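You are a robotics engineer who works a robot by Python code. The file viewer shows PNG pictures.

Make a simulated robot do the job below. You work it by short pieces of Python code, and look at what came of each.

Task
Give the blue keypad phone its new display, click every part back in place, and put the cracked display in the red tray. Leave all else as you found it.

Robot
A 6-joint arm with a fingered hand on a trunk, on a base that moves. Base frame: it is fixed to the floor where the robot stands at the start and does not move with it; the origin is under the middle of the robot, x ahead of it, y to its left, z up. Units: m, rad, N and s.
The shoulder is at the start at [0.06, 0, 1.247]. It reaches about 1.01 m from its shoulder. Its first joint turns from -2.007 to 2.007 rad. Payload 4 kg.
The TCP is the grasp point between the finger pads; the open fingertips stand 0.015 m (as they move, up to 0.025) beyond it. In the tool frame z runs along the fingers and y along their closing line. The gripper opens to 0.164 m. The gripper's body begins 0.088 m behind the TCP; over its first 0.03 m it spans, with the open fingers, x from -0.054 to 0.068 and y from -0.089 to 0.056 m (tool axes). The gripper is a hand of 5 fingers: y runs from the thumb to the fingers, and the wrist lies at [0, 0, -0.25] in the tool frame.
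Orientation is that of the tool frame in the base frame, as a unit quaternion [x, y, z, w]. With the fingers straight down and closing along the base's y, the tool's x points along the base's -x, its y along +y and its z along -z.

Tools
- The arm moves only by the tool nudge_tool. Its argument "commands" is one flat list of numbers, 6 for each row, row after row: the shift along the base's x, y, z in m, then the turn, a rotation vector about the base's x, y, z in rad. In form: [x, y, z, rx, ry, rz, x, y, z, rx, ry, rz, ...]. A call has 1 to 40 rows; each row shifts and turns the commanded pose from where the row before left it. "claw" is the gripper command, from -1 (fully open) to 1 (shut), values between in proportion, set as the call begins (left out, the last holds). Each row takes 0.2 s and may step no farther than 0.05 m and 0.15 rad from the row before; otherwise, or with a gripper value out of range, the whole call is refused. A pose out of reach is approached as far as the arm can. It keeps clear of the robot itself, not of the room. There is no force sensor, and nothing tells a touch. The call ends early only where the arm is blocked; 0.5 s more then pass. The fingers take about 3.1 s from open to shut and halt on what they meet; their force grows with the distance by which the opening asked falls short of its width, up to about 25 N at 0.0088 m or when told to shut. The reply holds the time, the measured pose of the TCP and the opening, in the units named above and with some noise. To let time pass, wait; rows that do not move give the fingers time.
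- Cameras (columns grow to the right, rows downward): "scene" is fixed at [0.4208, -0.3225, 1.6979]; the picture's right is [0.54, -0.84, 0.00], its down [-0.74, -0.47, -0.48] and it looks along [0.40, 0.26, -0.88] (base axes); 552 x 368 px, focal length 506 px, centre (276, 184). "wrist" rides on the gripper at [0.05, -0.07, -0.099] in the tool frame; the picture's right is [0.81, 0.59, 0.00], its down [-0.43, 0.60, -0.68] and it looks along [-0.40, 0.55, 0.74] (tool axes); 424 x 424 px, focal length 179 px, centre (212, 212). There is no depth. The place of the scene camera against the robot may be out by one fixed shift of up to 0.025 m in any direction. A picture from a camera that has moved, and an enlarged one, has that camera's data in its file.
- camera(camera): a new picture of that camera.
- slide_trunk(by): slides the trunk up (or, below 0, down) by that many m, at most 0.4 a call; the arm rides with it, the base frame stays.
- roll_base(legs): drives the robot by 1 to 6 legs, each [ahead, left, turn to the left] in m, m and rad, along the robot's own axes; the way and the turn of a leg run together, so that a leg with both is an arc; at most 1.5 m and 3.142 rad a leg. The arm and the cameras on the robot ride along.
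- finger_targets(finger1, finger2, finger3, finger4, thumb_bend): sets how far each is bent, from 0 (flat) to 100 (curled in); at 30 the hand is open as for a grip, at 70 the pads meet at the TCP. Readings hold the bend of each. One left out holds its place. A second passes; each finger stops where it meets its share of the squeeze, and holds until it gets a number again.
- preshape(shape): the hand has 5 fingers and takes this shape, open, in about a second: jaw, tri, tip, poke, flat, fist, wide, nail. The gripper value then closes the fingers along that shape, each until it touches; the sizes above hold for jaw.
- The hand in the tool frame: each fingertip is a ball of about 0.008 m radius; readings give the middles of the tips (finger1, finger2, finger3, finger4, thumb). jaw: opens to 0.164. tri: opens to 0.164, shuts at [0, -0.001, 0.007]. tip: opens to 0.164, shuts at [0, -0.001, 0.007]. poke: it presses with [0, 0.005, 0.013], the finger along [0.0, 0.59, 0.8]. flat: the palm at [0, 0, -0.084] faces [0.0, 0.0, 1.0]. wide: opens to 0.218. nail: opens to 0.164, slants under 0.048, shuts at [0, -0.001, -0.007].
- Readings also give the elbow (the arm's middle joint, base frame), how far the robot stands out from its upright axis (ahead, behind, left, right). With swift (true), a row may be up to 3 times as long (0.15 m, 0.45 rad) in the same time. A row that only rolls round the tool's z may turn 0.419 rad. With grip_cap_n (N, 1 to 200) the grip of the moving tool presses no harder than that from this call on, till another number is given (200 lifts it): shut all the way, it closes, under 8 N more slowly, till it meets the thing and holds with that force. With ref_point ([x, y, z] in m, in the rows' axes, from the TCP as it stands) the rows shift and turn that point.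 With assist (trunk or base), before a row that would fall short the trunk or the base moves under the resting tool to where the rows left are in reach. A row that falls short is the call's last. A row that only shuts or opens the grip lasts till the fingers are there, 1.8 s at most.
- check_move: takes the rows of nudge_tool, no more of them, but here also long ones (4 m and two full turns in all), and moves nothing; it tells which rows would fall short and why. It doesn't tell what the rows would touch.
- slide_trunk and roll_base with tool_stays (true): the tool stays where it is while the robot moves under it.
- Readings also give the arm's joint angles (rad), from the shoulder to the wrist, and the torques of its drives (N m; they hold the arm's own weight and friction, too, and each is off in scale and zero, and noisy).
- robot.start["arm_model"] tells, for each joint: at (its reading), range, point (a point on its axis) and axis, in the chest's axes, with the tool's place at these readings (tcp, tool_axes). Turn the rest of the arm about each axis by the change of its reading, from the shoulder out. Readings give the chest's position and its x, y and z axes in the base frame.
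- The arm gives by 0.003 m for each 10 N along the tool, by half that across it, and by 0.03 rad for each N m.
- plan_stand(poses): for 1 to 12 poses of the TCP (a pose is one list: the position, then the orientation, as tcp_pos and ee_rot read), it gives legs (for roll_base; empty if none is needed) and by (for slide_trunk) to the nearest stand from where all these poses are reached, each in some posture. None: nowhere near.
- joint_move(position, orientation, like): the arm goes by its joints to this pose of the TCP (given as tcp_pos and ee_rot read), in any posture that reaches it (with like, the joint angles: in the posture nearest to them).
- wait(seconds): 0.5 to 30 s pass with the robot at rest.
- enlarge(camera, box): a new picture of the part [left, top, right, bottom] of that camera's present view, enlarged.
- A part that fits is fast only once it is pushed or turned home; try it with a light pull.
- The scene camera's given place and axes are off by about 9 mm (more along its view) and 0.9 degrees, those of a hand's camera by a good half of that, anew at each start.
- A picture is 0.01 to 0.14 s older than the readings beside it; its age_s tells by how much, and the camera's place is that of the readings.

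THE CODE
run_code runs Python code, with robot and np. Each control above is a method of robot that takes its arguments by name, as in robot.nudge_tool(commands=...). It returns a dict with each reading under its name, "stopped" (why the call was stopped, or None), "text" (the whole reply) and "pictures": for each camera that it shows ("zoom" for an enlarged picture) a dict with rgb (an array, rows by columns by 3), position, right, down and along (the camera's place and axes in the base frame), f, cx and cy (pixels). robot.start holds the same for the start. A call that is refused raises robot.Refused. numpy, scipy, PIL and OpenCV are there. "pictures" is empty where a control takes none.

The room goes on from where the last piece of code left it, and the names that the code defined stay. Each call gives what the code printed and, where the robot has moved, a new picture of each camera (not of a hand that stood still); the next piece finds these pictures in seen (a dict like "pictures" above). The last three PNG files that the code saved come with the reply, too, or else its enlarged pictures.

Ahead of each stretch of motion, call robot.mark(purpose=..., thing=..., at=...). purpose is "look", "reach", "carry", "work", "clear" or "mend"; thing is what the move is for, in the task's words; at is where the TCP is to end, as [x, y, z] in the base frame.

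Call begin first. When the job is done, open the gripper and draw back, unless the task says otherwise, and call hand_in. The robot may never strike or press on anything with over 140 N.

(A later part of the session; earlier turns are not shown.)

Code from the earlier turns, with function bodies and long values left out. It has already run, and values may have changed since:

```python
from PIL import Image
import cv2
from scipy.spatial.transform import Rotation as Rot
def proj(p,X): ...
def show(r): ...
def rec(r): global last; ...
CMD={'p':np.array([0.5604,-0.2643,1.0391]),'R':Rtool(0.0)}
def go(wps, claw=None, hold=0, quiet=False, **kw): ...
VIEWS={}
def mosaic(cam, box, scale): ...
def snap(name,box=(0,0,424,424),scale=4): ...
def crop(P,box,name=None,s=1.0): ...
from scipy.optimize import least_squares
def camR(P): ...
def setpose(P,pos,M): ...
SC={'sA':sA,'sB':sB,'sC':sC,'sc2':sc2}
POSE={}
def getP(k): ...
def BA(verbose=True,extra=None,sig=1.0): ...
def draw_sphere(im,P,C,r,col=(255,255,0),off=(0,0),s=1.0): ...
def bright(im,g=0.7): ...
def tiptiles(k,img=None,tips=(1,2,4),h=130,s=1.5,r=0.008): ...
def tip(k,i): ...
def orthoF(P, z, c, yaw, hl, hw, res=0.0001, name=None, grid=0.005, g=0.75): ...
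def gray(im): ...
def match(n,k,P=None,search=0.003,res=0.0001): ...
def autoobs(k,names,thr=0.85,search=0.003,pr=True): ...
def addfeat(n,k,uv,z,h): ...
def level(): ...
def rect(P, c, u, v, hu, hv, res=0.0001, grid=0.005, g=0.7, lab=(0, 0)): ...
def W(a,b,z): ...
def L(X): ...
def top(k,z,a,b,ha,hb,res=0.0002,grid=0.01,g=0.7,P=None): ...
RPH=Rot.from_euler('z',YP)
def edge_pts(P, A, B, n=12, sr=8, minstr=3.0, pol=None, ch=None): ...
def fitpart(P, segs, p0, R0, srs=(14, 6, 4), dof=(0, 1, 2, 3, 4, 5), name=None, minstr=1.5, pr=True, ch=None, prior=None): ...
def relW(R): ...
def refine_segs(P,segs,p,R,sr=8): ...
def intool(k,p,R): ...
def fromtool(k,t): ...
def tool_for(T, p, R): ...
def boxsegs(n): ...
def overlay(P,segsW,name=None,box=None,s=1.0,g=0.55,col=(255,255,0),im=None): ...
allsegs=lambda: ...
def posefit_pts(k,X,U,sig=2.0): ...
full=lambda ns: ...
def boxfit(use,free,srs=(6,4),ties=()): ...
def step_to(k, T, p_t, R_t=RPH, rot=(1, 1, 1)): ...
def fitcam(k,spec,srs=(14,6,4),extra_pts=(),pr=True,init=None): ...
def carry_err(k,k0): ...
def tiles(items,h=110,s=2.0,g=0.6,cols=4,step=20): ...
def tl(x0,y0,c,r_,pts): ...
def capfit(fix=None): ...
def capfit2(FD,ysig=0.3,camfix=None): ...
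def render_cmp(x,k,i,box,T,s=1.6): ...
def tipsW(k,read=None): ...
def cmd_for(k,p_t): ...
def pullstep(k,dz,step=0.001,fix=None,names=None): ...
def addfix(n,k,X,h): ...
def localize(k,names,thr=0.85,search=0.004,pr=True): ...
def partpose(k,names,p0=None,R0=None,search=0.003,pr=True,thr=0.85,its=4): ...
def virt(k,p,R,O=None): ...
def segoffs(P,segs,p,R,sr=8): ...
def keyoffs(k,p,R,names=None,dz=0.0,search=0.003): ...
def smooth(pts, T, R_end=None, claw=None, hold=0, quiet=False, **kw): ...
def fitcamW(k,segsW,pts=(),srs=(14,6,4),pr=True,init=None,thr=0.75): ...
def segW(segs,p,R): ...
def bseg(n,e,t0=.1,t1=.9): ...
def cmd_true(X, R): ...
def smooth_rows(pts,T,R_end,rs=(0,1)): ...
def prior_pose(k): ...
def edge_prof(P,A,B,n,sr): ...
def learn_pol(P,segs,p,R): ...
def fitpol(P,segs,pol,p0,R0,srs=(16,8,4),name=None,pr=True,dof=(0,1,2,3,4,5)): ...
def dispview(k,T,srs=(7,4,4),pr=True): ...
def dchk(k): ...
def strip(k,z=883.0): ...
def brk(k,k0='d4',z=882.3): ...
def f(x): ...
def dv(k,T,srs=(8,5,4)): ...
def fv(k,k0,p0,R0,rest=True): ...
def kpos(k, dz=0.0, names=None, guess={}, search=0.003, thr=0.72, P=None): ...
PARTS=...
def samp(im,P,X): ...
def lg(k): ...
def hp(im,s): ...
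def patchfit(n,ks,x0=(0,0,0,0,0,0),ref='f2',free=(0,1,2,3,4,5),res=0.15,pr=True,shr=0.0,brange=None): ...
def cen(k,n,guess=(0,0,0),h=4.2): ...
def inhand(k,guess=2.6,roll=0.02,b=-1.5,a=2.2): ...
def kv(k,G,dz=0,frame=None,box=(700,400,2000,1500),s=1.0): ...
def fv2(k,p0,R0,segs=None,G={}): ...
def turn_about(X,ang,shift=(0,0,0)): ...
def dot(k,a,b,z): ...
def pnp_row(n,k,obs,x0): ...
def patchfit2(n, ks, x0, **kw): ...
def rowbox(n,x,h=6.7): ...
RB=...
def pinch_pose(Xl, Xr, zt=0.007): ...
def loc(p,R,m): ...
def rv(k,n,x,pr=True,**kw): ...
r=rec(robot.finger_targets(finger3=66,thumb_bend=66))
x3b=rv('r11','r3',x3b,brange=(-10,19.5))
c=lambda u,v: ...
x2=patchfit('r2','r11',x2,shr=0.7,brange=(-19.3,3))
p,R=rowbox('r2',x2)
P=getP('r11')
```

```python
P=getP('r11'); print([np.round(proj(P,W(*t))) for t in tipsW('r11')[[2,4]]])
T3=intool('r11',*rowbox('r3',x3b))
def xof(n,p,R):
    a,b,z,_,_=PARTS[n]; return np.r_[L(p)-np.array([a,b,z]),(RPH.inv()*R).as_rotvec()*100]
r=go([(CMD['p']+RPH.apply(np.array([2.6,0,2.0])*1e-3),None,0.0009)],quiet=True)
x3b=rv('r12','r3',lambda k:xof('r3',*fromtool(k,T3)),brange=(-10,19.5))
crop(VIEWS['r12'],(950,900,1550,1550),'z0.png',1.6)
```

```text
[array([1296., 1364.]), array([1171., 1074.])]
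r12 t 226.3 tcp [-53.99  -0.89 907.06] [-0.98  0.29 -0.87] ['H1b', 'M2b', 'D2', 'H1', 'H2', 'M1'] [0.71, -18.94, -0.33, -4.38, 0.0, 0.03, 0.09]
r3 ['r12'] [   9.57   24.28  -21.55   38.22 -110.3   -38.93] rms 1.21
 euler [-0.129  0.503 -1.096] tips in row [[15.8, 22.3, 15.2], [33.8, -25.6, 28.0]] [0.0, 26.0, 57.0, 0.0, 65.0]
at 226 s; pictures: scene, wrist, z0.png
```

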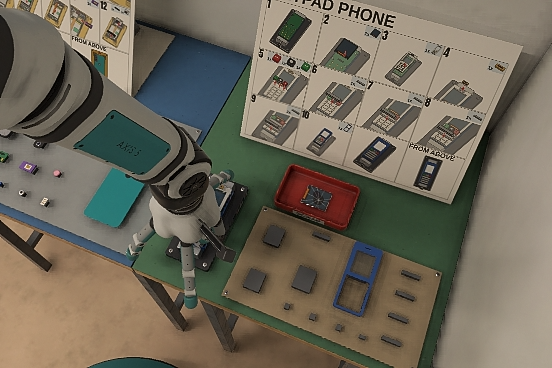

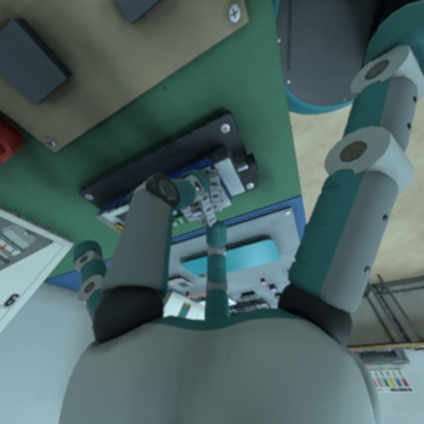

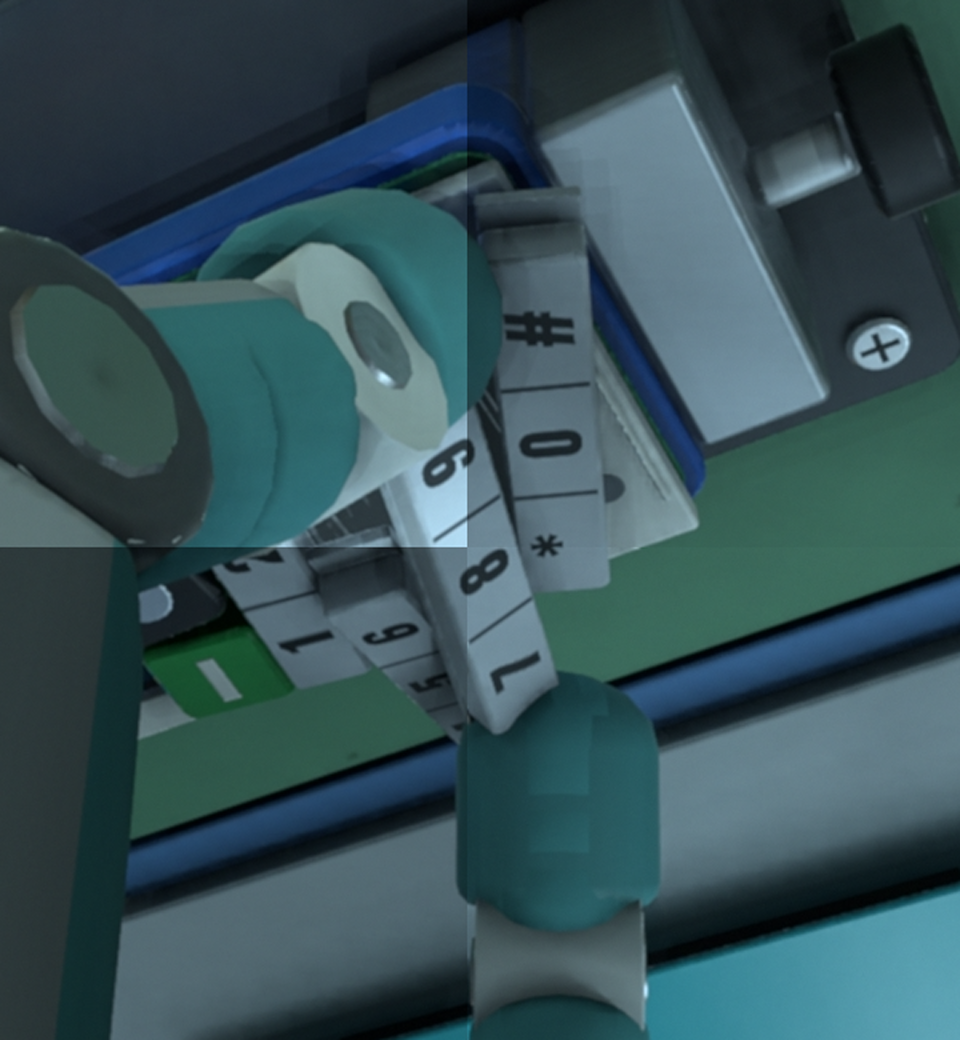

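```python
import inspect
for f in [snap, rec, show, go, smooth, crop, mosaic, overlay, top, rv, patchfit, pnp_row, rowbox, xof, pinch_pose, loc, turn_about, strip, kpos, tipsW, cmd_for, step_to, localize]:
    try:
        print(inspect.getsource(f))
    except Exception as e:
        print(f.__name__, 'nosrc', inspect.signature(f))
print(list(VIEWS.keys())[-12:])
```

```text
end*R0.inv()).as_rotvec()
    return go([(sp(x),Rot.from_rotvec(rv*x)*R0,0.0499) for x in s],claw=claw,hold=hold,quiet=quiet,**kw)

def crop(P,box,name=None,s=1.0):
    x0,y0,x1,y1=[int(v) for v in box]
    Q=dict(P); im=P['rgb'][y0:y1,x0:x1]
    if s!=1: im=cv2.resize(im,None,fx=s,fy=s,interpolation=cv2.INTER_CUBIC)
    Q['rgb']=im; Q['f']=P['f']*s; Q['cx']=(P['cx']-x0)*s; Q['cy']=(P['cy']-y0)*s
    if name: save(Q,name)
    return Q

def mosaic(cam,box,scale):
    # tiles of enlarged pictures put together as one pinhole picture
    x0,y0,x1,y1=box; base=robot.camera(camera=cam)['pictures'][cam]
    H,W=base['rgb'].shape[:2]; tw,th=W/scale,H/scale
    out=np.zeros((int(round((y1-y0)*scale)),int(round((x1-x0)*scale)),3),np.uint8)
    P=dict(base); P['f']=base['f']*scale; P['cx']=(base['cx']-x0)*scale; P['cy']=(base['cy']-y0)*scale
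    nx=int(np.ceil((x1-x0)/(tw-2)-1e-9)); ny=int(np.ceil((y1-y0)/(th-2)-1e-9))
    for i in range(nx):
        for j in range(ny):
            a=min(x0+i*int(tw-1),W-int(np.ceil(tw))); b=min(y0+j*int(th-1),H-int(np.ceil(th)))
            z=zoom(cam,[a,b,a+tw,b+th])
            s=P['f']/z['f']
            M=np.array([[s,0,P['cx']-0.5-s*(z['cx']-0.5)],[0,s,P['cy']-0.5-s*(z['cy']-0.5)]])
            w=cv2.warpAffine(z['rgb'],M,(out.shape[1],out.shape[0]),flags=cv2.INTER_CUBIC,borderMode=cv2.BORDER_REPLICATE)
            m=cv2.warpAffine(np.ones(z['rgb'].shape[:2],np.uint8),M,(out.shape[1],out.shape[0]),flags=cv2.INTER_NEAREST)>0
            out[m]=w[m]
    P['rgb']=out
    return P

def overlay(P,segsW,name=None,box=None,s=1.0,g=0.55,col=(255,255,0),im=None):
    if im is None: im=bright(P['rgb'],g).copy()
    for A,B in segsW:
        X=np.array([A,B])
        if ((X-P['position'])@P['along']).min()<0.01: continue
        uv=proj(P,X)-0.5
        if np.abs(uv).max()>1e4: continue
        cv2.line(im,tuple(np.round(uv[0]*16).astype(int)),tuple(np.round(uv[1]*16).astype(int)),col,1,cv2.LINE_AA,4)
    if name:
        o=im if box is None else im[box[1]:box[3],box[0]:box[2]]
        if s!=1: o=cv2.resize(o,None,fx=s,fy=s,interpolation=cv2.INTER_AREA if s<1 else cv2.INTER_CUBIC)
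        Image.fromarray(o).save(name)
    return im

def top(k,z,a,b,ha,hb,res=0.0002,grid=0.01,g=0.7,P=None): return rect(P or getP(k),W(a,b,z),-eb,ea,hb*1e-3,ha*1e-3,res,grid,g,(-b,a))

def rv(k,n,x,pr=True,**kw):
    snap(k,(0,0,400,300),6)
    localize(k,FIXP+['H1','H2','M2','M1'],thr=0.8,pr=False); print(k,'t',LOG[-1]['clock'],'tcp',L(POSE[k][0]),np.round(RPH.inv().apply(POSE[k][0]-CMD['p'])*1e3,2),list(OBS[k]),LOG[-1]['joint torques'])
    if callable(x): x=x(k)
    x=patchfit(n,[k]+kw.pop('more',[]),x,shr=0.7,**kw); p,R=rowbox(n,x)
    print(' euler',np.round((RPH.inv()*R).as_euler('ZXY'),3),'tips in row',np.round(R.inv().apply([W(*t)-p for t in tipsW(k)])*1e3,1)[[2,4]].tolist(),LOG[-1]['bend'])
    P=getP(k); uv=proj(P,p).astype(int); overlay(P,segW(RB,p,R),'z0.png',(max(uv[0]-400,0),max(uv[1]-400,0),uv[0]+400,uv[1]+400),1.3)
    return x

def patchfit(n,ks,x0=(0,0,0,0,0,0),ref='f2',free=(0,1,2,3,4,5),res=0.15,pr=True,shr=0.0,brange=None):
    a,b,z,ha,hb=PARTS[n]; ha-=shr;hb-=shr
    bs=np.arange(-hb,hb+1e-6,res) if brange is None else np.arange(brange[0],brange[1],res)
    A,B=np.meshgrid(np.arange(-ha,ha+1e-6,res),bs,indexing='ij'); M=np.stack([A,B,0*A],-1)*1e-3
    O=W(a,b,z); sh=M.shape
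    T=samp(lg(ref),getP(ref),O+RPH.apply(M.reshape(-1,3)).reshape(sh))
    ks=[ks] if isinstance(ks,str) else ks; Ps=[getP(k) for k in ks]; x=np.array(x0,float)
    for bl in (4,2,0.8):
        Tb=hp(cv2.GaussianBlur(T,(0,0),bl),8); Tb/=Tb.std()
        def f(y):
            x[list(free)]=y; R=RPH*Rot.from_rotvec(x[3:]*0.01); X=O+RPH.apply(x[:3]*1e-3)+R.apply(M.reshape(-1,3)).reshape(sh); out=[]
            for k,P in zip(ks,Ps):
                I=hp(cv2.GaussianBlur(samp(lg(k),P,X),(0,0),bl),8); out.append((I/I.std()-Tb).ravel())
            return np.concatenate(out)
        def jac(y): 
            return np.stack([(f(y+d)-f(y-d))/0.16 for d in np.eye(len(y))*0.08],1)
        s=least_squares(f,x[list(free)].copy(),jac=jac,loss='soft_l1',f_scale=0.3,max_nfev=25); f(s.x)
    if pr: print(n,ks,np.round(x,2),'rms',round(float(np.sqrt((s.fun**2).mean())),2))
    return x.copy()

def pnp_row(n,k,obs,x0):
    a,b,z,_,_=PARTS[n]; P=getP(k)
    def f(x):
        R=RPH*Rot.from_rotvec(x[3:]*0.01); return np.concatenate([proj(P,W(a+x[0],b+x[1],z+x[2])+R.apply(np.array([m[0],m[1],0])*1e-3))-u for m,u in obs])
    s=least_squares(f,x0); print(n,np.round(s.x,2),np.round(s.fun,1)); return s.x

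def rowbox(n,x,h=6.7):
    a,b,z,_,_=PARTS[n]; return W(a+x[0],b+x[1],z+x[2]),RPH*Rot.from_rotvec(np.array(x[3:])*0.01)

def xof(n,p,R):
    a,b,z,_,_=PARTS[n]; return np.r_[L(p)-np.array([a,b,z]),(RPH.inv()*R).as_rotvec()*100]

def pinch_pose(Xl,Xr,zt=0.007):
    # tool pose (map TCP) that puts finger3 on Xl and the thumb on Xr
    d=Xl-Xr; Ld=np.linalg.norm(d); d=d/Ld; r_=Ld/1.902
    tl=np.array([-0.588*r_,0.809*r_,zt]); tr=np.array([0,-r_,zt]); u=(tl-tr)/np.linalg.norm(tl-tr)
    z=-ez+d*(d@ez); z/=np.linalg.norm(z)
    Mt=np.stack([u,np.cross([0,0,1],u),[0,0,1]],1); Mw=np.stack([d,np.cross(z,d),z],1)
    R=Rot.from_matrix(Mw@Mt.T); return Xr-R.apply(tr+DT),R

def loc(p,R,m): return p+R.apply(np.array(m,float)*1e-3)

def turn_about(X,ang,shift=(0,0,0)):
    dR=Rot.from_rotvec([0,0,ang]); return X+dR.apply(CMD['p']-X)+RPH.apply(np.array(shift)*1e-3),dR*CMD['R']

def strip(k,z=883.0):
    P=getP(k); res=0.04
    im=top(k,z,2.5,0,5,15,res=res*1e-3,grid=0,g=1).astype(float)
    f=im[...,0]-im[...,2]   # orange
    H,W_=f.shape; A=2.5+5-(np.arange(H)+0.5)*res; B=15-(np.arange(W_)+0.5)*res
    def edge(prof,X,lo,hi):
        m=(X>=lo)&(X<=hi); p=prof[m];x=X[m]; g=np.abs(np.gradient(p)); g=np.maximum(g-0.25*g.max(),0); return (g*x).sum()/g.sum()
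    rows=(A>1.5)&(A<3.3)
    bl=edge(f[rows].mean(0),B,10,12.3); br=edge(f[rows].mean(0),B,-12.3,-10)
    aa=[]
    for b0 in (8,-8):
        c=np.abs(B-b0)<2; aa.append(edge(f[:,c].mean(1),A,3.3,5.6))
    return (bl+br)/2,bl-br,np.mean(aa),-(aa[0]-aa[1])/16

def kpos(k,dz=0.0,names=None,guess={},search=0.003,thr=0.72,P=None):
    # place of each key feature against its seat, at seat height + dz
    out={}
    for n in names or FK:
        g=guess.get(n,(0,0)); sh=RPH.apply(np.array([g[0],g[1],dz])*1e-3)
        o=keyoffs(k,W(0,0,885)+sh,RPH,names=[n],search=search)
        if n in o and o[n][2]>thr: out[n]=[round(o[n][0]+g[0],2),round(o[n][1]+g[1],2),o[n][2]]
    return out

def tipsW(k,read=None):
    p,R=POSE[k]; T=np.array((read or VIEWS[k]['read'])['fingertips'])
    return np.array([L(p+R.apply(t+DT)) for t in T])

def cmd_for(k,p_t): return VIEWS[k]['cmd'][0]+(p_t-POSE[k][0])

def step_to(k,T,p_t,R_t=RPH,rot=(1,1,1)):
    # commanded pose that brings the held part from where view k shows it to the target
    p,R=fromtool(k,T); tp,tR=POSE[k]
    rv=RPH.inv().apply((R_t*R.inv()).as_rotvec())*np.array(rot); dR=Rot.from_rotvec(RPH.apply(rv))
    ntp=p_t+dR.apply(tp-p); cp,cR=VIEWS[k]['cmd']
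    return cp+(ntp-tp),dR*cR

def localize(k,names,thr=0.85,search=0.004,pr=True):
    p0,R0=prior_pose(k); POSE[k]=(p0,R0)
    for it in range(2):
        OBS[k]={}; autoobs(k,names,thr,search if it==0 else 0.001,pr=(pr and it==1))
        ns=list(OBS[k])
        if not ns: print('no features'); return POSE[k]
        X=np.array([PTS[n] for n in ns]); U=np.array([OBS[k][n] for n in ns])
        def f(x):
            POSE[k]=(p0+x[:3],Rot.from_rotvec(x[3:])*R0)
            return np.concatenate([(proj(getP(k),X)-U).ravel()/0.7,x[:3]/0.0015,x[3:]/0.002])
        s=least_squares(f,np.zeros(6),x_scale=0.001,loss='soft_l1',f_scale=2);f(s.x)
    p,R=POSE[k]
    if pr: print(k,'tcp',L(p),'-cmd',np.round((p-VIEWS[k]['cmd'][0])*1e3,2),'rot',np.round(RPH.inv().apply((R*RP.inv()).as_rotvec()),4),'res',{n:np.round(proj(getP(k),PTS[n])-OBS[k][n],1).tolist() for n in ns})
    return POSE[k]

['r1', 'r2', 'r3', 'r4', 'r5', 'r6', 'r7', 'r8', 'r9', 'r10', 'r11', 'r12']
at 226 s; pictures: none, as the robot has not moved
```

```python
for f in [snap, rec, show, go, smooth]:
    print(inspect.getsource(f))
print(PARTS)
P=getP('r12'); print(P['rgb'].shape)
uv=proj(P,W(-38,5,889)).astype(int); print(uv)
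im=bright(P['rgb'],0.6)
Image.fromarray(im[max(uv[1]-550,0):uv[1]+550,max(uv[0]-550,0):uv[0]+550]).save('z0.png')
print(proj(SC,W(-38,5,889)) if 'SC' in globals() else None, {k:v for k,v in SC.items() if k!='rgb'})
```

```text
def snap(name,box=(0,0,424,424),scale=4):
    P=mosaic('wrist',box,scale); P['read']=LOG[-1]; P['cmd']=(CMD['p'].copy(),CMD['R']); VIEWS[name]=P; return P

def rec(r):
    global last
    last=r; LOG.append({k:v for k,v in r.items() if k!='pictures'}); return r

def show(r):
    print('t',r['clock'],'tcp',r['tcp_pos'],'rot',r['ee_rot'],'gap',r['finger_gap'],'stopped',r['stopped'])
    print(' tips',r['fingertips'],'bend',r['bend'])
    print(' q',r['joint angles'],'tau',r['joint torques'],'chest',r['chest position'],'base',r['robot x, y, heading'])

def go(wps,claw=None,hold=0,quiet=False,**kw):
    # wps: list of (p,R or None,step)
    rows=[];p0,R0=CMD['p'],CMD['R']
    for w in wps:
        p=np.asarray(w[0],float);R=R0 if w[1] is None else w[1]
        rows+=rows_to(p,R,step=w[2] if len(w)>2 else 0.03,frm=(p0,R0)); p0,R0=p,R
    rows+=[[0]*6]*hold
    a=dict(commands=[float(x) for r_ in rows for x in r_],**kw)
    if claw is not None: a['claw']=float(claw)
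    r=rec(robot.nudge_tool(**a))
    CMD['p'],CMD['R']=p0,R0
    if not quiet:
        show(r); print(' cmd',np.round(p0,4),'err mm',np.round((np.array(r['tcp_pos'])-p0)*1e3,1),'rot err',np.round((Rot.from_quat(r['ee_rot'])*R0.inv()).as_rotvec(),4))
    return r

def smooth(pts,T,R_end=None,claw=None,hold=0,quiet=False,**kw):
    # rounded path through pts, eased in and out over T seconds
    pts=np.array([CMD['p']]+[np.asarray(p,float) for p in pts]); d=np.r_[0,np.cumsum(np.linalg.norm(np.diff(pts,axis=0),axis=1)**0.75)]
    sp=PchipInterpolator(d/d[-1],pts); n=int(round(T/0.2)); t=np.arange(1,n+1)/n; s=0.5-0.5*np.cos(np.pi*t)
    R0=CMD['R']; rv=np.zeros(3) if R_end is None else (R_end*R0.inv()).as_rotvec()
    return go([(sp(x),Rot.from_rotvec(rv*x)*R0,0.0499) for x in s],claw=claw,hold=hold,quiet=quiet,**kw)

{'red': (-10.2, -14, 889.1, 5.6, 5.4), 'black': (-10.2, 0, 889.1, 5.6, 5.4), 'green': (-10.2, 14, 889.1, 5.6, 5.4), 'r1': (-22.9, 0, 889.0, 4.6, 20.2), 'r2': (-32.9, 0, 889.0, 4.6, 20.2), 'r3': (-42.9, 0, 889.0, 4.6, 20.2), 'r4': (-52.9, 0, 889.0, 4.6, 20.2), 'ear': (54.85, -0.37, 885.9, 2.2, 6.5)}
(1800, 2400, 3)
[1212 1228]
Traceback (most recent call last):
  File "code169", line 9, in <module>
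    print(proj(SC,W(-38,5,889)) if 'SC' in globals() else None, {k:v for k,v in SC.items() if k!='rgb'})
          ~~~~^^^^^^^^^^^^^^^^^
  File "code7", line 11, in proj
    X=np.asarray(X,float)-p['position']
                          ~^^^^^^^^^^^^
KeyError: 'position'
at 226 s; pictures: z0.png
```

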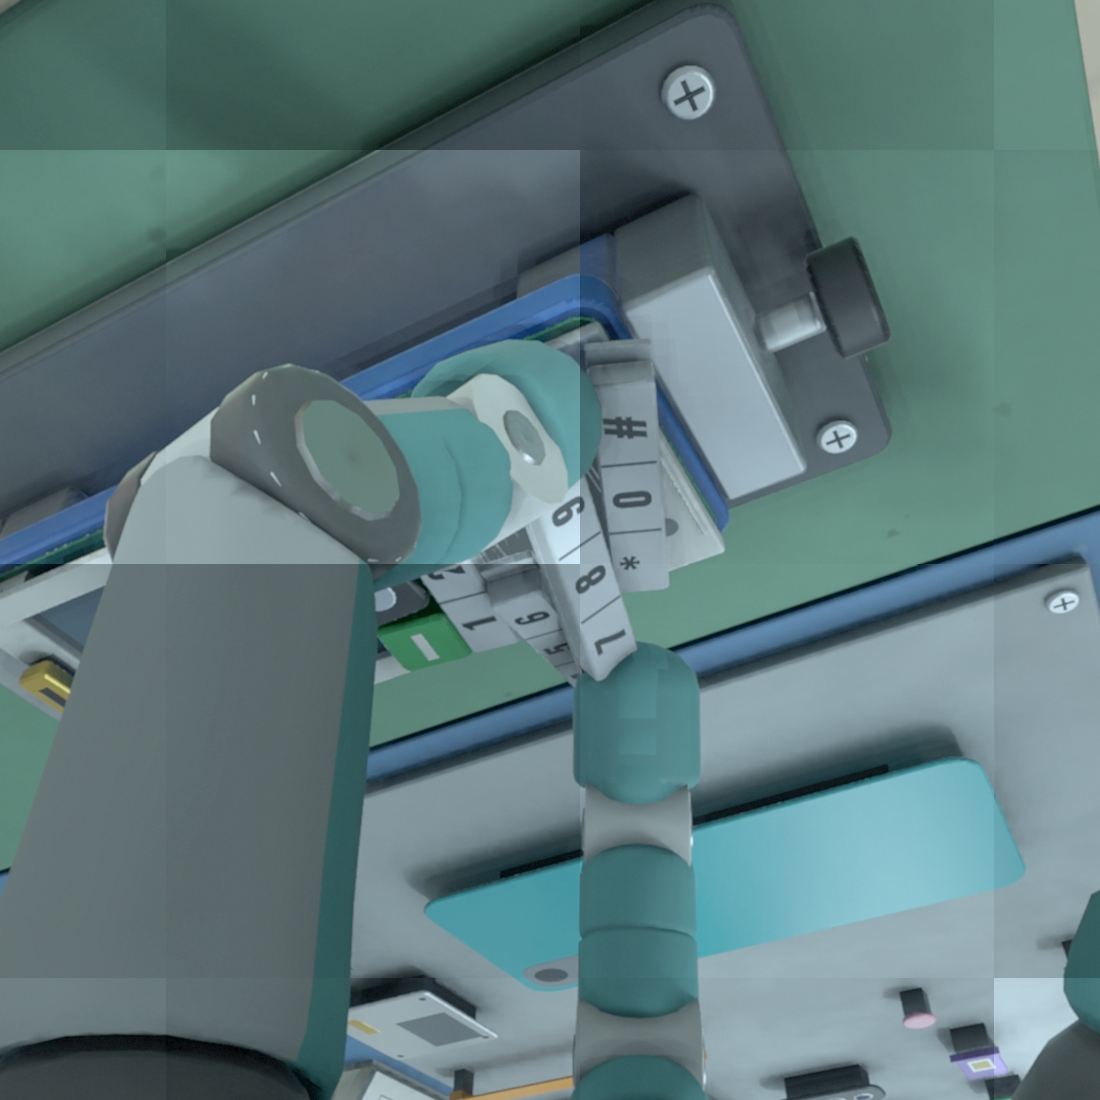

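```python
print(type(SC), list(SC.keys()) if isinstance(SC,dict) else None)
S=robot.camera(camera='scene')['pictures']['scene']
uv=proj(S,W(-38,5,889)); print(uv)
Z=robot.enlarge(camera='scene',box=[uv[0]-46,uv[1]-31,uv[0]+46,uv[1]+30.3])['pictures']['zoom']
Image.fromarray(cv2.resize(bright(Z['rgb'],0.7),None,fx=2,fy=2,interpolation=cv2.INTER_CUBIC)).save('z1.png')
P=getP('r12'); uv=proj(P,W(-38,12,889)).astype(int); print(uv)
x0,y0=1090,1110
Image.fromarray(cv2.resize(bright(P['rgb'],0.7)[y0:y0+300,x0:x0+300],None,fx=3.5,fy=3.5,interpolation=cv2.INTER_CUBIC)).save('z0.png')
print(L(P['position']))
```

```text
<class 'dict'> ['sA', 'sB', 'sC', 'sc2', 'sg1', 'sc3', 'st', 'post2', 'm1', 'm2', 'm3', 'm4', 'm5', 'm6', 'm7', 'm8']
[189.60682948 226.82236574]
[1234 1256]
[ -92.98  -94.26 1000.61]
at 226 s; pictures: z1.png, z0.png
```

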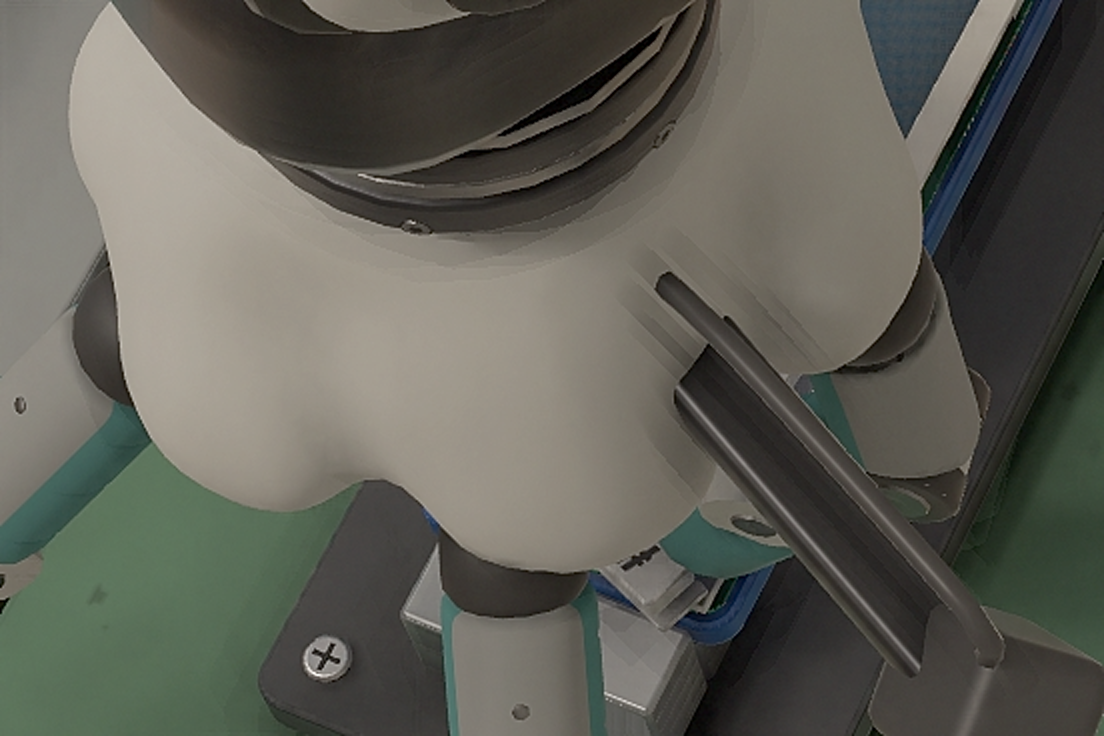

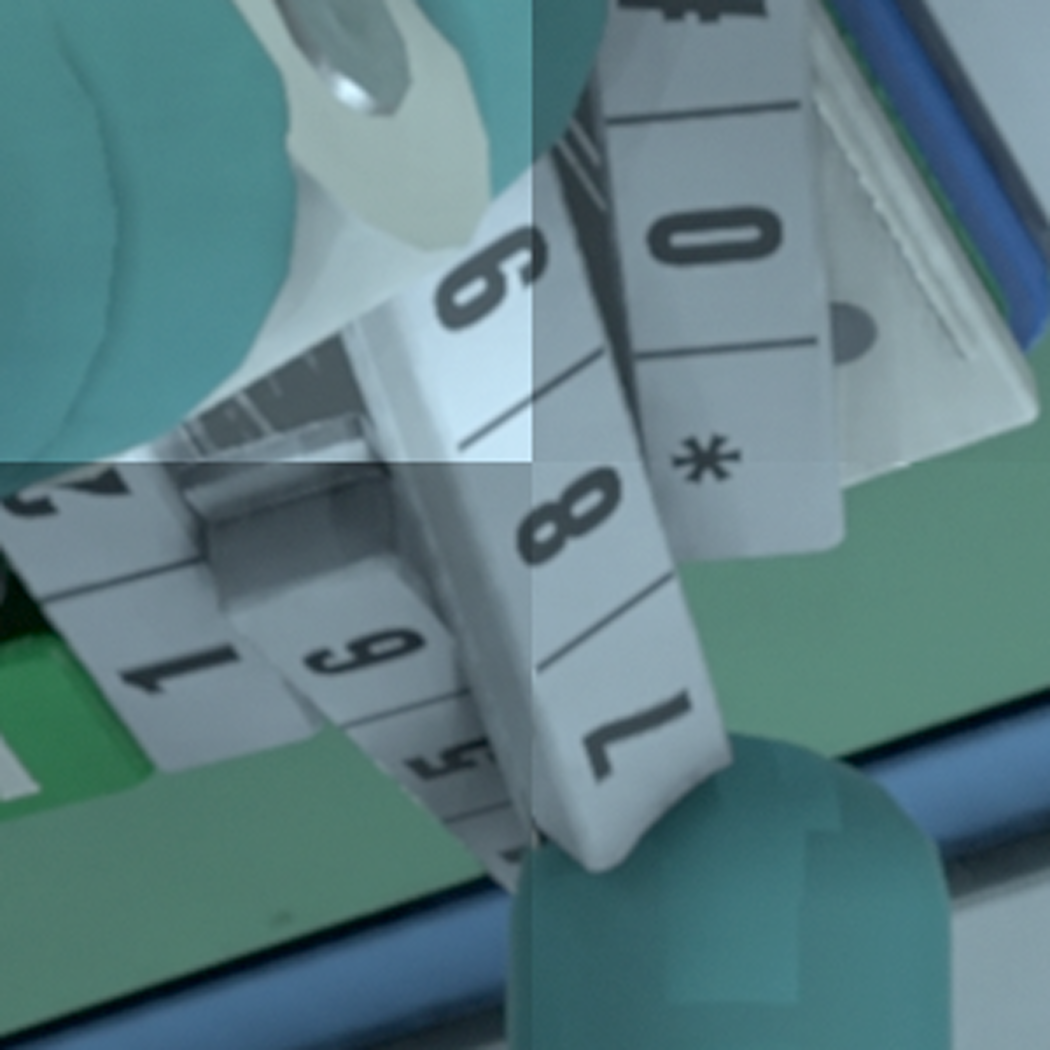

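```python
print(np.round(np.array(RB)*1e3,1).tolist()[:14])
im=top('f2',889.0,-38,0,22,26,res=0.00005,grid=0.005,g=0.8); Image.fromarray(im).save('z1.png')
def U(x,y): return np.array([x0+(x+0.5)/3.5,y0+(y+0.5)/3.5])
obs2=[((4.25,-20),U(228,603)),((-4.25,-20),U(392,555)),((4.25,-6.67),U(343,725)),((4.25,6.67),U(445,832)),((0,-13.33),U(365,652))]
x2c=pnp_row('r2','r12',obs2,np.array([0,18,0,-20,0,5.]))
obs3=[((4.25,20),U(598,872)),((-4.25,20),U(731,762)),((4.25,6.67),U(538,670)),((-4.25,6.67),U(677,574)),((4.25,-6.67),U(460,447)),((-4.25,-6.67),U(604,350)),((0,0),U(570,516))]
x3c=pnp_row('r3','r12',obs3,np.array([0,5,5,10,-65,-24.]))
obs4=[((-4.25,20),U(845,545)),((4.25,6.67),U(636,356)),((-4.25,6.67),U(817,341)),((4.25,-6.67),U(608,122)),((-4.25,-6.67),U(800,104)),((0,0),U(714,235))]
x4c=pnp_row('r4','r12',obs4,np.array([0,1,0,0,0,-32.]))
P=getP('r12')
segs=segW(RB,*rowbox('r2',x2c))+segW(RB,*rowbox('r3',x3c))+segW(RB,*rowbox('r4',x4c))
overlay(P,segs,'z0.png',(1050,980,1420,1420),2.6)
print(tipsW('r12'))
```

```text
[[[4250.0, -20000.0, 0.0], [4250.0, 20000.0, 0.0]], [[-4250.0, -20000.0, 0.0], [-4250.0, 20000.0, 0.0]], [[-4250.0, 20000.0, 0.0], [4250.0, 20000.0, 0.0]], [[-4250.0, -20000.0, 0.0], [4250.0, -20000.0, 0.0]], [[4250.0, -22000.0, -6700.0], [4250.0, 22000.0, -6700.0]], [[-4250.0, 22000.0, -6700.0], [4250.0, 22000.0, -6700.0]], [[-4250.0, -22000.0, -6700.0], [4250.0, -22000.0, -6700.0]]]
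r2 [ 10.68  38.27 -11.07 -19.07   1.52  -9.29] [-0.1  0.4 -0.1  1.  -0.1  0.2 -0.   0.4  0.4 -2. ]
r3 [  4.44  17.47  -4.33   3.74 -69.49 -26.74] [ 0.9 -1.   0.2  1.9 -1.   0.2 -1.3 -1.3  0.2  1.4  0.9 -0.1  0.1 -1. ]
r4 [  4.12  12.   -12.42   7.76  -0.47 -35.32] [-1.   0.7  0.5 -0.3  1.2 -0.8 -0.8  0.5 -0.4  0.3  0.5 -0.4]
[[-156.25  -52.42  908.25]
 [-120.66   68.83  904.74]
 [ -38.33   34.41  896.59]
 [  64.74  -14.4   913.34]
 [ -48.24  -17.24  892.67]]
at 226 s; pictures: z1.png, z0.png
```

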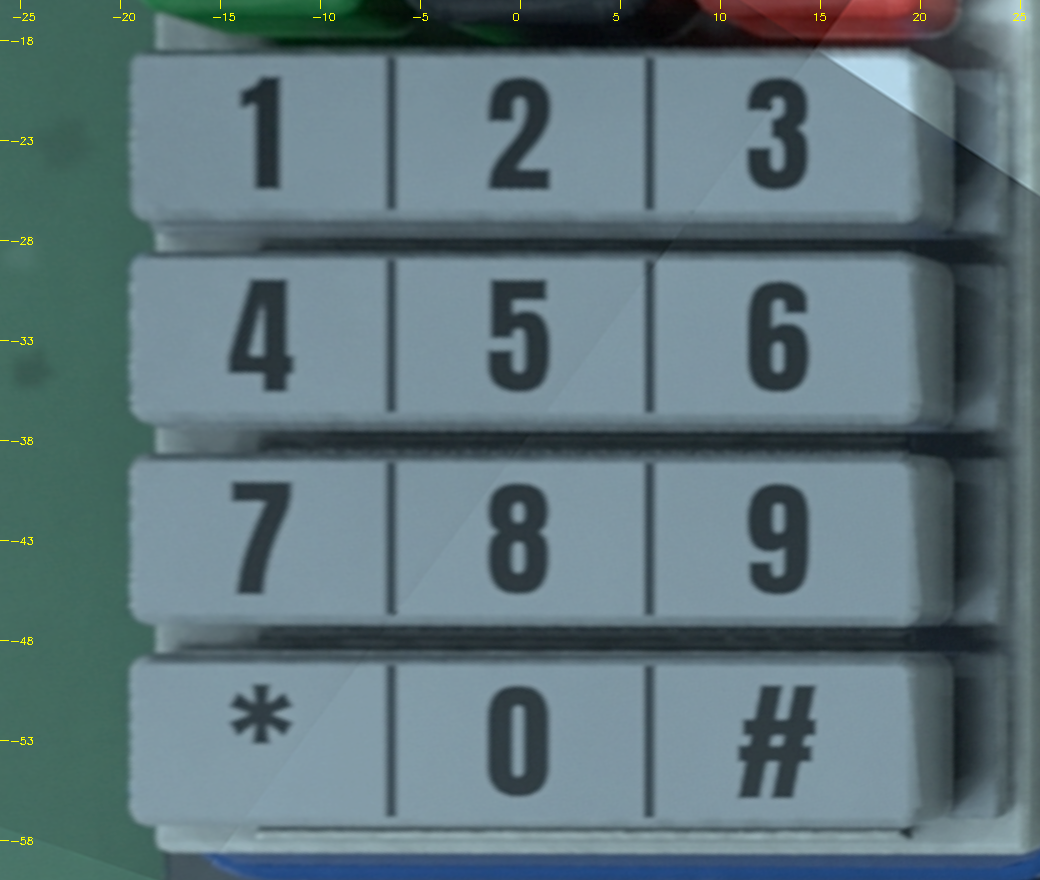

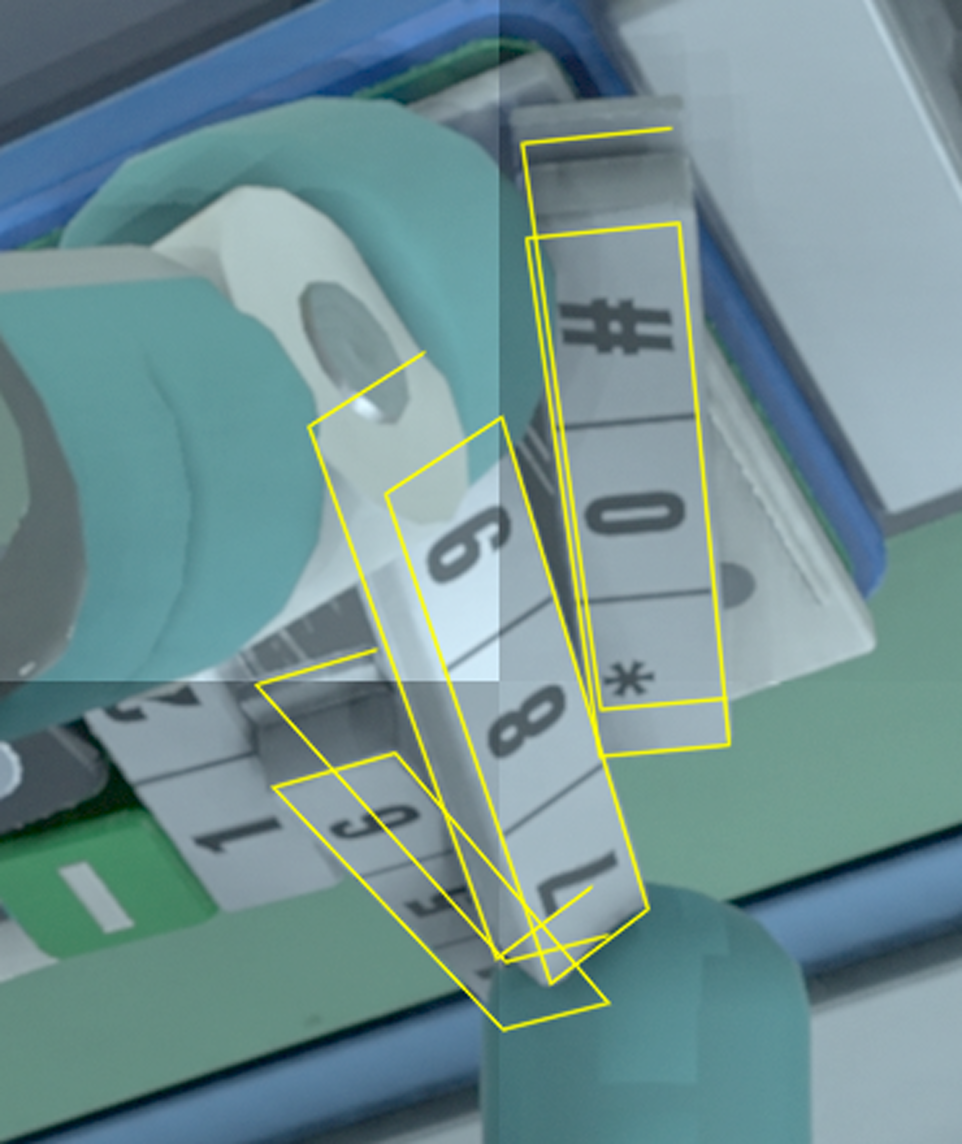

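```python
obs2=[((4.1,-19.5),U(228,603)),((-4.1,-19.5),U(392,555)),((3.9,-6.47),U(343,725)),((3.9,6.47),U(445,832)),((0.1,-12.95),U(365,652))]
x2c=pnp_row('r2','r12',obs2,np.array([0,18,0,-20,0,5.]))
obs3=[((4.1,19.5),U(598,872)),((-4.1,19.5),U(731,762)),((3.9,6.47),U(538,670)),((-3.7,6.47),U(677,574)),((3.9,-6.47),U(460,447)),((-3.7,-6.47),U(604,350)),((0,0),U(570,516))]
x3c=pnp_row('r3','r12',obs3,np.array([0,5,5,10,-65,-24.]))
obs4=[((-4.1,19.5),U(845,545)),((3.9,6.47),U(636,356)),((-3.7,6.47),U(817,341)),((3.9,-6.47),U(608,122)),((-3.7,-6.47),U(800,104)),((0,0),U(714,235))]
x4c=pnp_row('r4','r12',obs4,np.array([0,1,0,0,0,-32.]))
x4d=patchfit('r4',['r12'],x4c,shr=0.9)
x3d=patchfit('r3',['r12'],x3c,shr=0.9,brange=(-14,18))
x2d=patchfit('r2',['r12'],x2c,shr=1.2,brange=(-18.5,-8))
# row 2 with the constraint that its underside touches the frame edge (b=23,z=882.3)
def row2_on_edge(k,obs,x0):
    a,b,z,_,_=PARTS['r2']; P=getP(k)
    def f(x):
        R=RPH*Rot.from_rotvec(x[3:]*0.01); p=W(a+x[0],b+x[1],z+x[2])
        r=[proj(P,p+R.apply(np.array([m[0],m[1],0])*1e-3))-u for m,u in obs]
        E=R.inv().apply(W(a+x[0],23,882.3)-p)*1e3
        return np.concatenate(r+[[ (E[2]+6.7)*3]])
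    s=least_squares(f,x0); x=s.x; R=RPH*Rot.from_rotvec(x[3:]*0.01); p=W(a+x[0],b+x[1],z+x[2])
    print(np.round(x,2),np.round(s.fun,1),'edge in row',R.inv().apply(W(a+x[0],23,882.3)-p)*1e3); return x
x2e=row2_on_edge('r12',obs2,x2c)
segs=segW(RB,*rowbox('r2',x2e))+segW(RB,*rowbox('r3',x3d))+segW(RB,*rowbox('r4',x4d))
overlay(getP('r12'),segs,'z0.png',(1050,980,1420,1420),2.6)
for n,x in (('r2',x2e),('r3',x3d),('r4',x4d)):
    p,R=rowbox(n,x); print(n,L(p),np.round((RPH.inv()*R).as_euler('ZXY'),3),'tips in row',np.round(R.inv().apply([W(*t)-p for t in tipsW('r12')])*1e3,1)[[2,4]].tolist())
```

```text
r2 [  8.28  33.49  -6.66 -19.83   0.48 -10.45] [-0.2  0.4  0.2  0.8  0.4  0.1 -0.1  0.4 -0.3 -1.7]
r3 [  0.15   8.82   4.65  -1.62 -66.6  -26.22] [ 0.  -0.5  1.2  1.1 -0.8  0.1 -1.9 -0.8  0.5  1.2  0.5  0.   0.5 -1.1]
r4 [ -0.36   1.4    0.02  -0.58  -0.22 -36.64] [-0.4  0.4  0.1 -0.1  0.2 -0.6 -0.6  0.3 -0.2  0.3  1.  -0.3]
r4 ['r12'] [  0.11   1.82  -0.57   1.11  -0.27 -36.73] rms 0.24
r3 ['r12'] [  0.3    8.75   4.75   0.84 -64.91 -25.4 ] rms 0.31
r2 ['r12'] [  6.52  28.52  -2.4  -26.14  -4.67 -16.92] rms 0.39
[  4.84  27.46  -0.97 -22.41   1.62 -11.3 ] [-1.8  0.4  1.5  0.7  0.   0.3  0.2  0.4  0.1 -1.6  0.4] edge in row [ 0.52672415 -3.04746395 -6.57178545]
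r2 [-28.06  27.46 888.03] [-0.113 -0.224  0.003] tips in row [[-11.0, 3.7, 9.6], [-15.0, -46.6, -5.9]]
r3 [-42.6    8.75 893.75] [-0.234  0.087 -0.642] tips in row [[-1.1, 26.1, 1.5], [1.2, -26.6, 0.7]]
r4 [-52.79   1.82 888.43] [-0.367  0.011 -0.001] tips in row [[1.8, 35.7, 7.8], [11.1, -16.1, 4.4]]
at 226 s; pictures: z0.png
```

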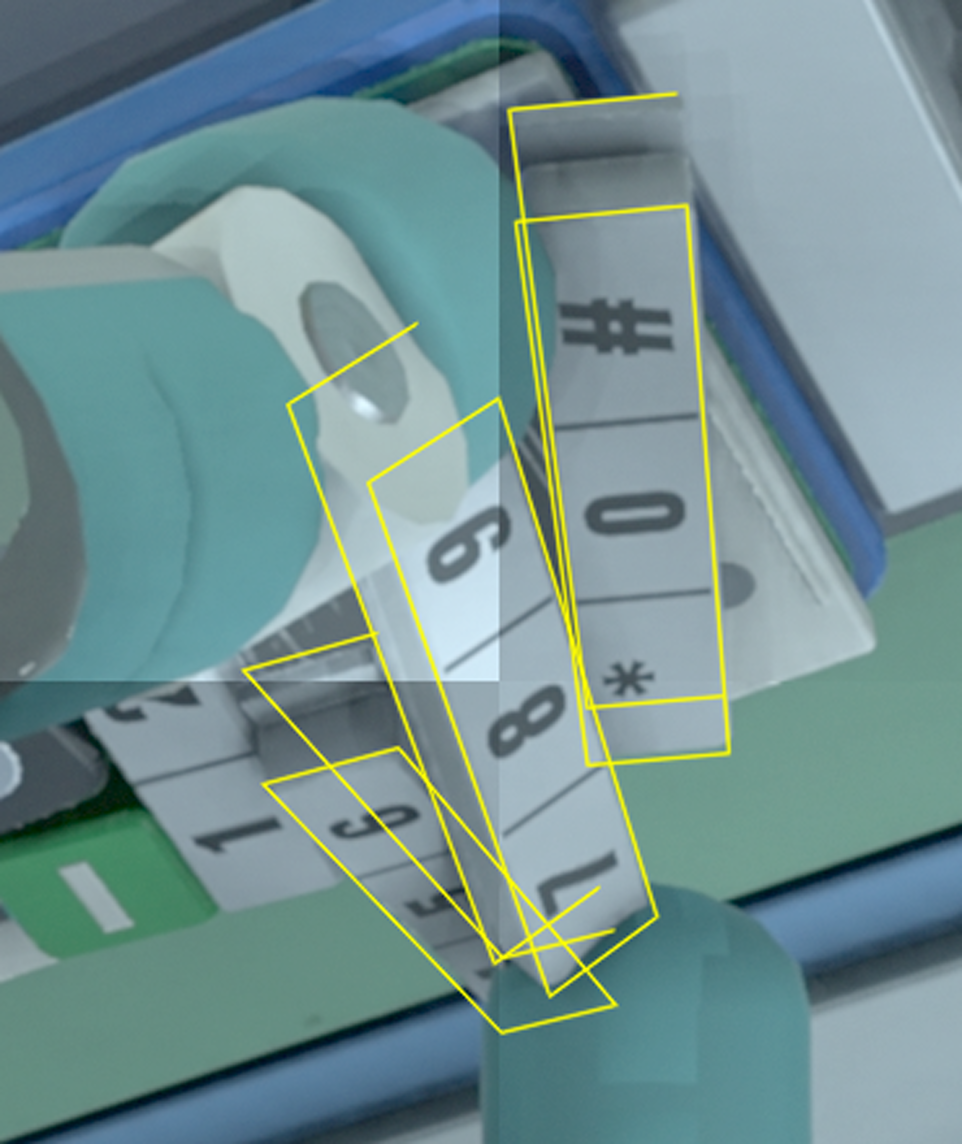

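```python
snap('r12s',(165,180,235,250),6)
POSE['r12s']=POSE['r12']
P=getP('r12s'); print(P['rgb'].shape,P['cx'],P['cy'],getP('r12')['cx'])
Image.fromarray(cv2.resize(bright(P['rgb'],0.7)[100:340,60:300],None,fx=4.5,fy=4.5,interpolation=cv2.INTER_CUBIC)).save('z0.png')
```

```text
(420, 420, 3) 282.0 192.0 1272.0
at 226 s; pictures: z0.png
```

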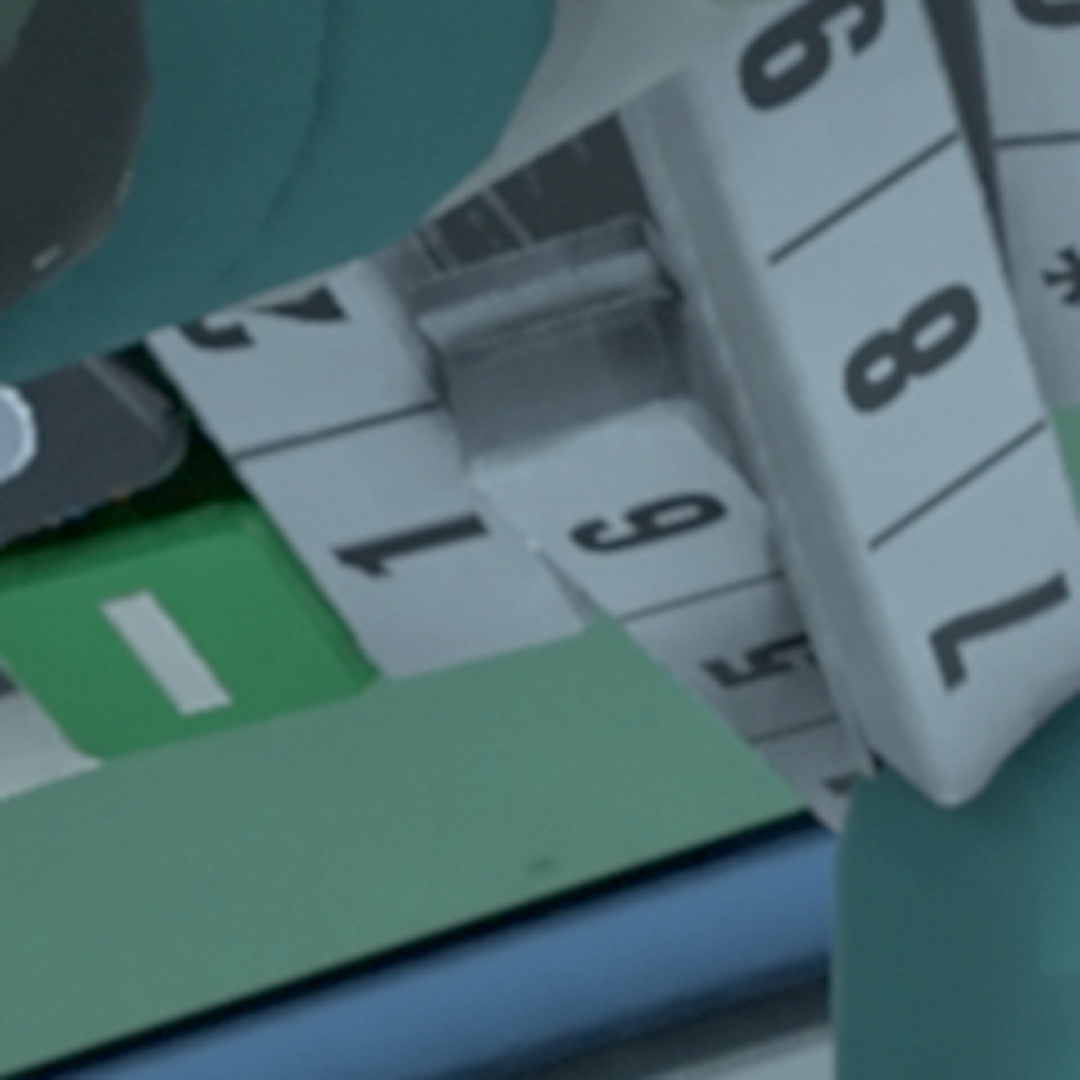

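```python
def U2(x,y): return np.array([60+(x+0.5)/4.5,100+(y+0.5)/4.5])
def maskfit(n,k,x0,poly,ref='f2',res=0.12,shr=0.75,fix=None,pr=True):
    a,b,z,_,_=PARTS[n]
    A,B=np.meshgrid(np.arange(-4.2+shr,4.2-shr+1e-6,res),np.arange(-19.6+shr,19.6-shr,res),indexing='ij'); M=np.stack([A,B,0*A],-1)*1e-3
    O=W(a,b,z); sh=M.shape; T=samp(lg(ref),getP(ref),O+RPH.apply(M.reshape(-1,3)).reshape(sh))
    P=getP(k); m=np.zeros(P['rgb'].shape[:2],np.float32); cv2.fillPoly(m,[np.round(np.array(poly)).astype(np.int32)],1.0)
    x=np.array(x0,float); free=[i for i in range(6) if not fix or i not in fix]
    if fix:
        for i,v in fix.items(): x[i]=v
    def XX(x): return O+RPH.apply(x[:3]*1e-3)+(RPH*Rot.from_rotvec(x[3:]*0.01)).apply(M.reshape(-1,3)).reshape(sh)
    for bl in (4,2.5,1.5):
        w=(samp(m,P,XX(x))>0.99).astype(np.float32)
        def nb(I,s): return cv2.GaussianBlur(I*w,(0,0),s)/(cv2.GaussianBlur(w,(0,0),s)+1e-4)
        def pre(I):
            J=nb(I,bl); J=(J-nb(J,12))[w>0]; return J/J.std()
        Tb=pre(T)
        def f(y):
            x[free]=y; return pre(samp(lg(k),P,XX(x)))-Tb
        jac=lambda y: np.stack([(f(y+d)-f(y-d))/0.1 for d in np.eye(len(y))*0.05],1)
        s=least_squares(f,x[free].copy(),jac=jac,loss='soft_l1',f_scale=0.3,max_nfev=40); f(s.x)
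    if pr: print(n,k,np.round(x,2),'rms',round(float(np.sqrt((s.fun**2).mean())),3),int(w.sum()))
    return x.copy()
obs2=[((4.1,-19.5),U2(470,468)),((-4.1,-19.5),U2(688,397)),((3.9,-6.47),U2(625,618)),((3.9,6.47),U2(752,742)),((0.1,-12.95),U2(650,522))]
x2c=pnp_row('r2','r12s',obs2,np.array([0,18,0,-20,0,5.]))
poly2=[U2(*p) for p in [(470,468),(688,397),(750,490),(775,580),(812,680),(845,760),(835,815),(752,735),(625,610)]]
x2m=maskfit('r2','r12s',x2c,poly2)
for db in (16,18,20,22,24,26,28,30):
    d=L(getP('r12s')['position'])-np.array(PARTS['r2'][:3]); t=(db-d[1])/(x2m[1]-d[1]); xi=x2m.copy(); xi[:3]=d+(x2m[:3]-d)*t
    x=maskfit('r2','r12s',xi,poly2,fix={1:db}); p,R=rowbox('r2',x); print('   edge in row',np.round(R.inv().apply(W(L(p)[0],23,882.3)-p)*1e3,1),'tip3',np.round(R.inv().apply(W(*tipsW('r12')[2])-p)*1e3,1))
poly1=[U2(*p) for p in [(165,335),(370,270),(440,420),(470,500),(575,620),(390,670)]]
x1m=maskfit('r1','r12s',np.array([0,0,1.3,0,0,1.8]),poly1)
overlay(getP('r12s'),segW(RB,*rowbox('r2',x2m))+segW(RB,*rowbox('r1',x1m)),'z0.png',(60,100,300,340),4.5,g=0.7)
```

```text
r2 [  6.36  30.15  -4.07 -24.71  -3.65 -10.19] [ 0.1  0.7  0.1  0.8 -0.4 -0.4  0.2  0.7 -0.  -1.7]
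r2 r12s [  5.29  27.97  -1.97 -27.31  -1.11 -10.45] rms 0.466 10552
r2 r12s [ -1.26  16.     9.2  -32.13  -0.04 -12.39] rms 0.564 9616
   edge in row [ -1.2  11.6 -12.9] tip3 [-6.4 17.3  4.2]
r2 r12s [ -0.18  18.     7.33 -31.32  -0.11 -12.1 ] rms 0.529 9780
   edge in row [ -0.9   9.  -11.8] tip3 [-7.2 14.8  5.2]
r2 r12s [  0.92  20.     5.46 -30.59  -0.5  -11.9 ] rms 0.502 9925
   edge in row [ -0.6   6.5 -10.7] tip3 [-7.9 12.3  6.3]
r2 r12s [  2.01  22.     3.6  -29.73  -0.39 -11.57] rms 0.482 10085
   edge in row [-0.3  4.  -9.6] tip3 [-8.7  9.8  7.3]
r2 r12s [  3.11  24.     1.73 -28.98  -0.93 -11.25] rms 0.469 10223
   edge in row [-0.1  1.4 -8.4] tip3 [-9.5  7.3  8.5]
r2 r12s [  4.21  26.    -0.14 -28.22  -1.3  -10.91] rms 0.462 10353
   edge in row [ 0.1 -1.  -7.1] tip3 [-10.3   4.8   9.7]
r2 r12s [  5.32  28.    -2.   -27.34  -1.08 -10.5 ] rms 0.462 10492
   edge in row [ 0.4 -3.5 -5.9] tip3 [-11.1   2.4  10.9]
r2 r12s [  6.42  30.    -3.86 -26.47  -1.34  -9.93] rms 0.469 10602
   edge in row [ 0.6 -6.  -4.6] tip3 [-11.9   0.1  12.2]
r1 r12s [  0.91   1.42  -0.06   1.01   0.1  -12.02] rms 0.181 8689
at 226 s; pictures: z0.png
```

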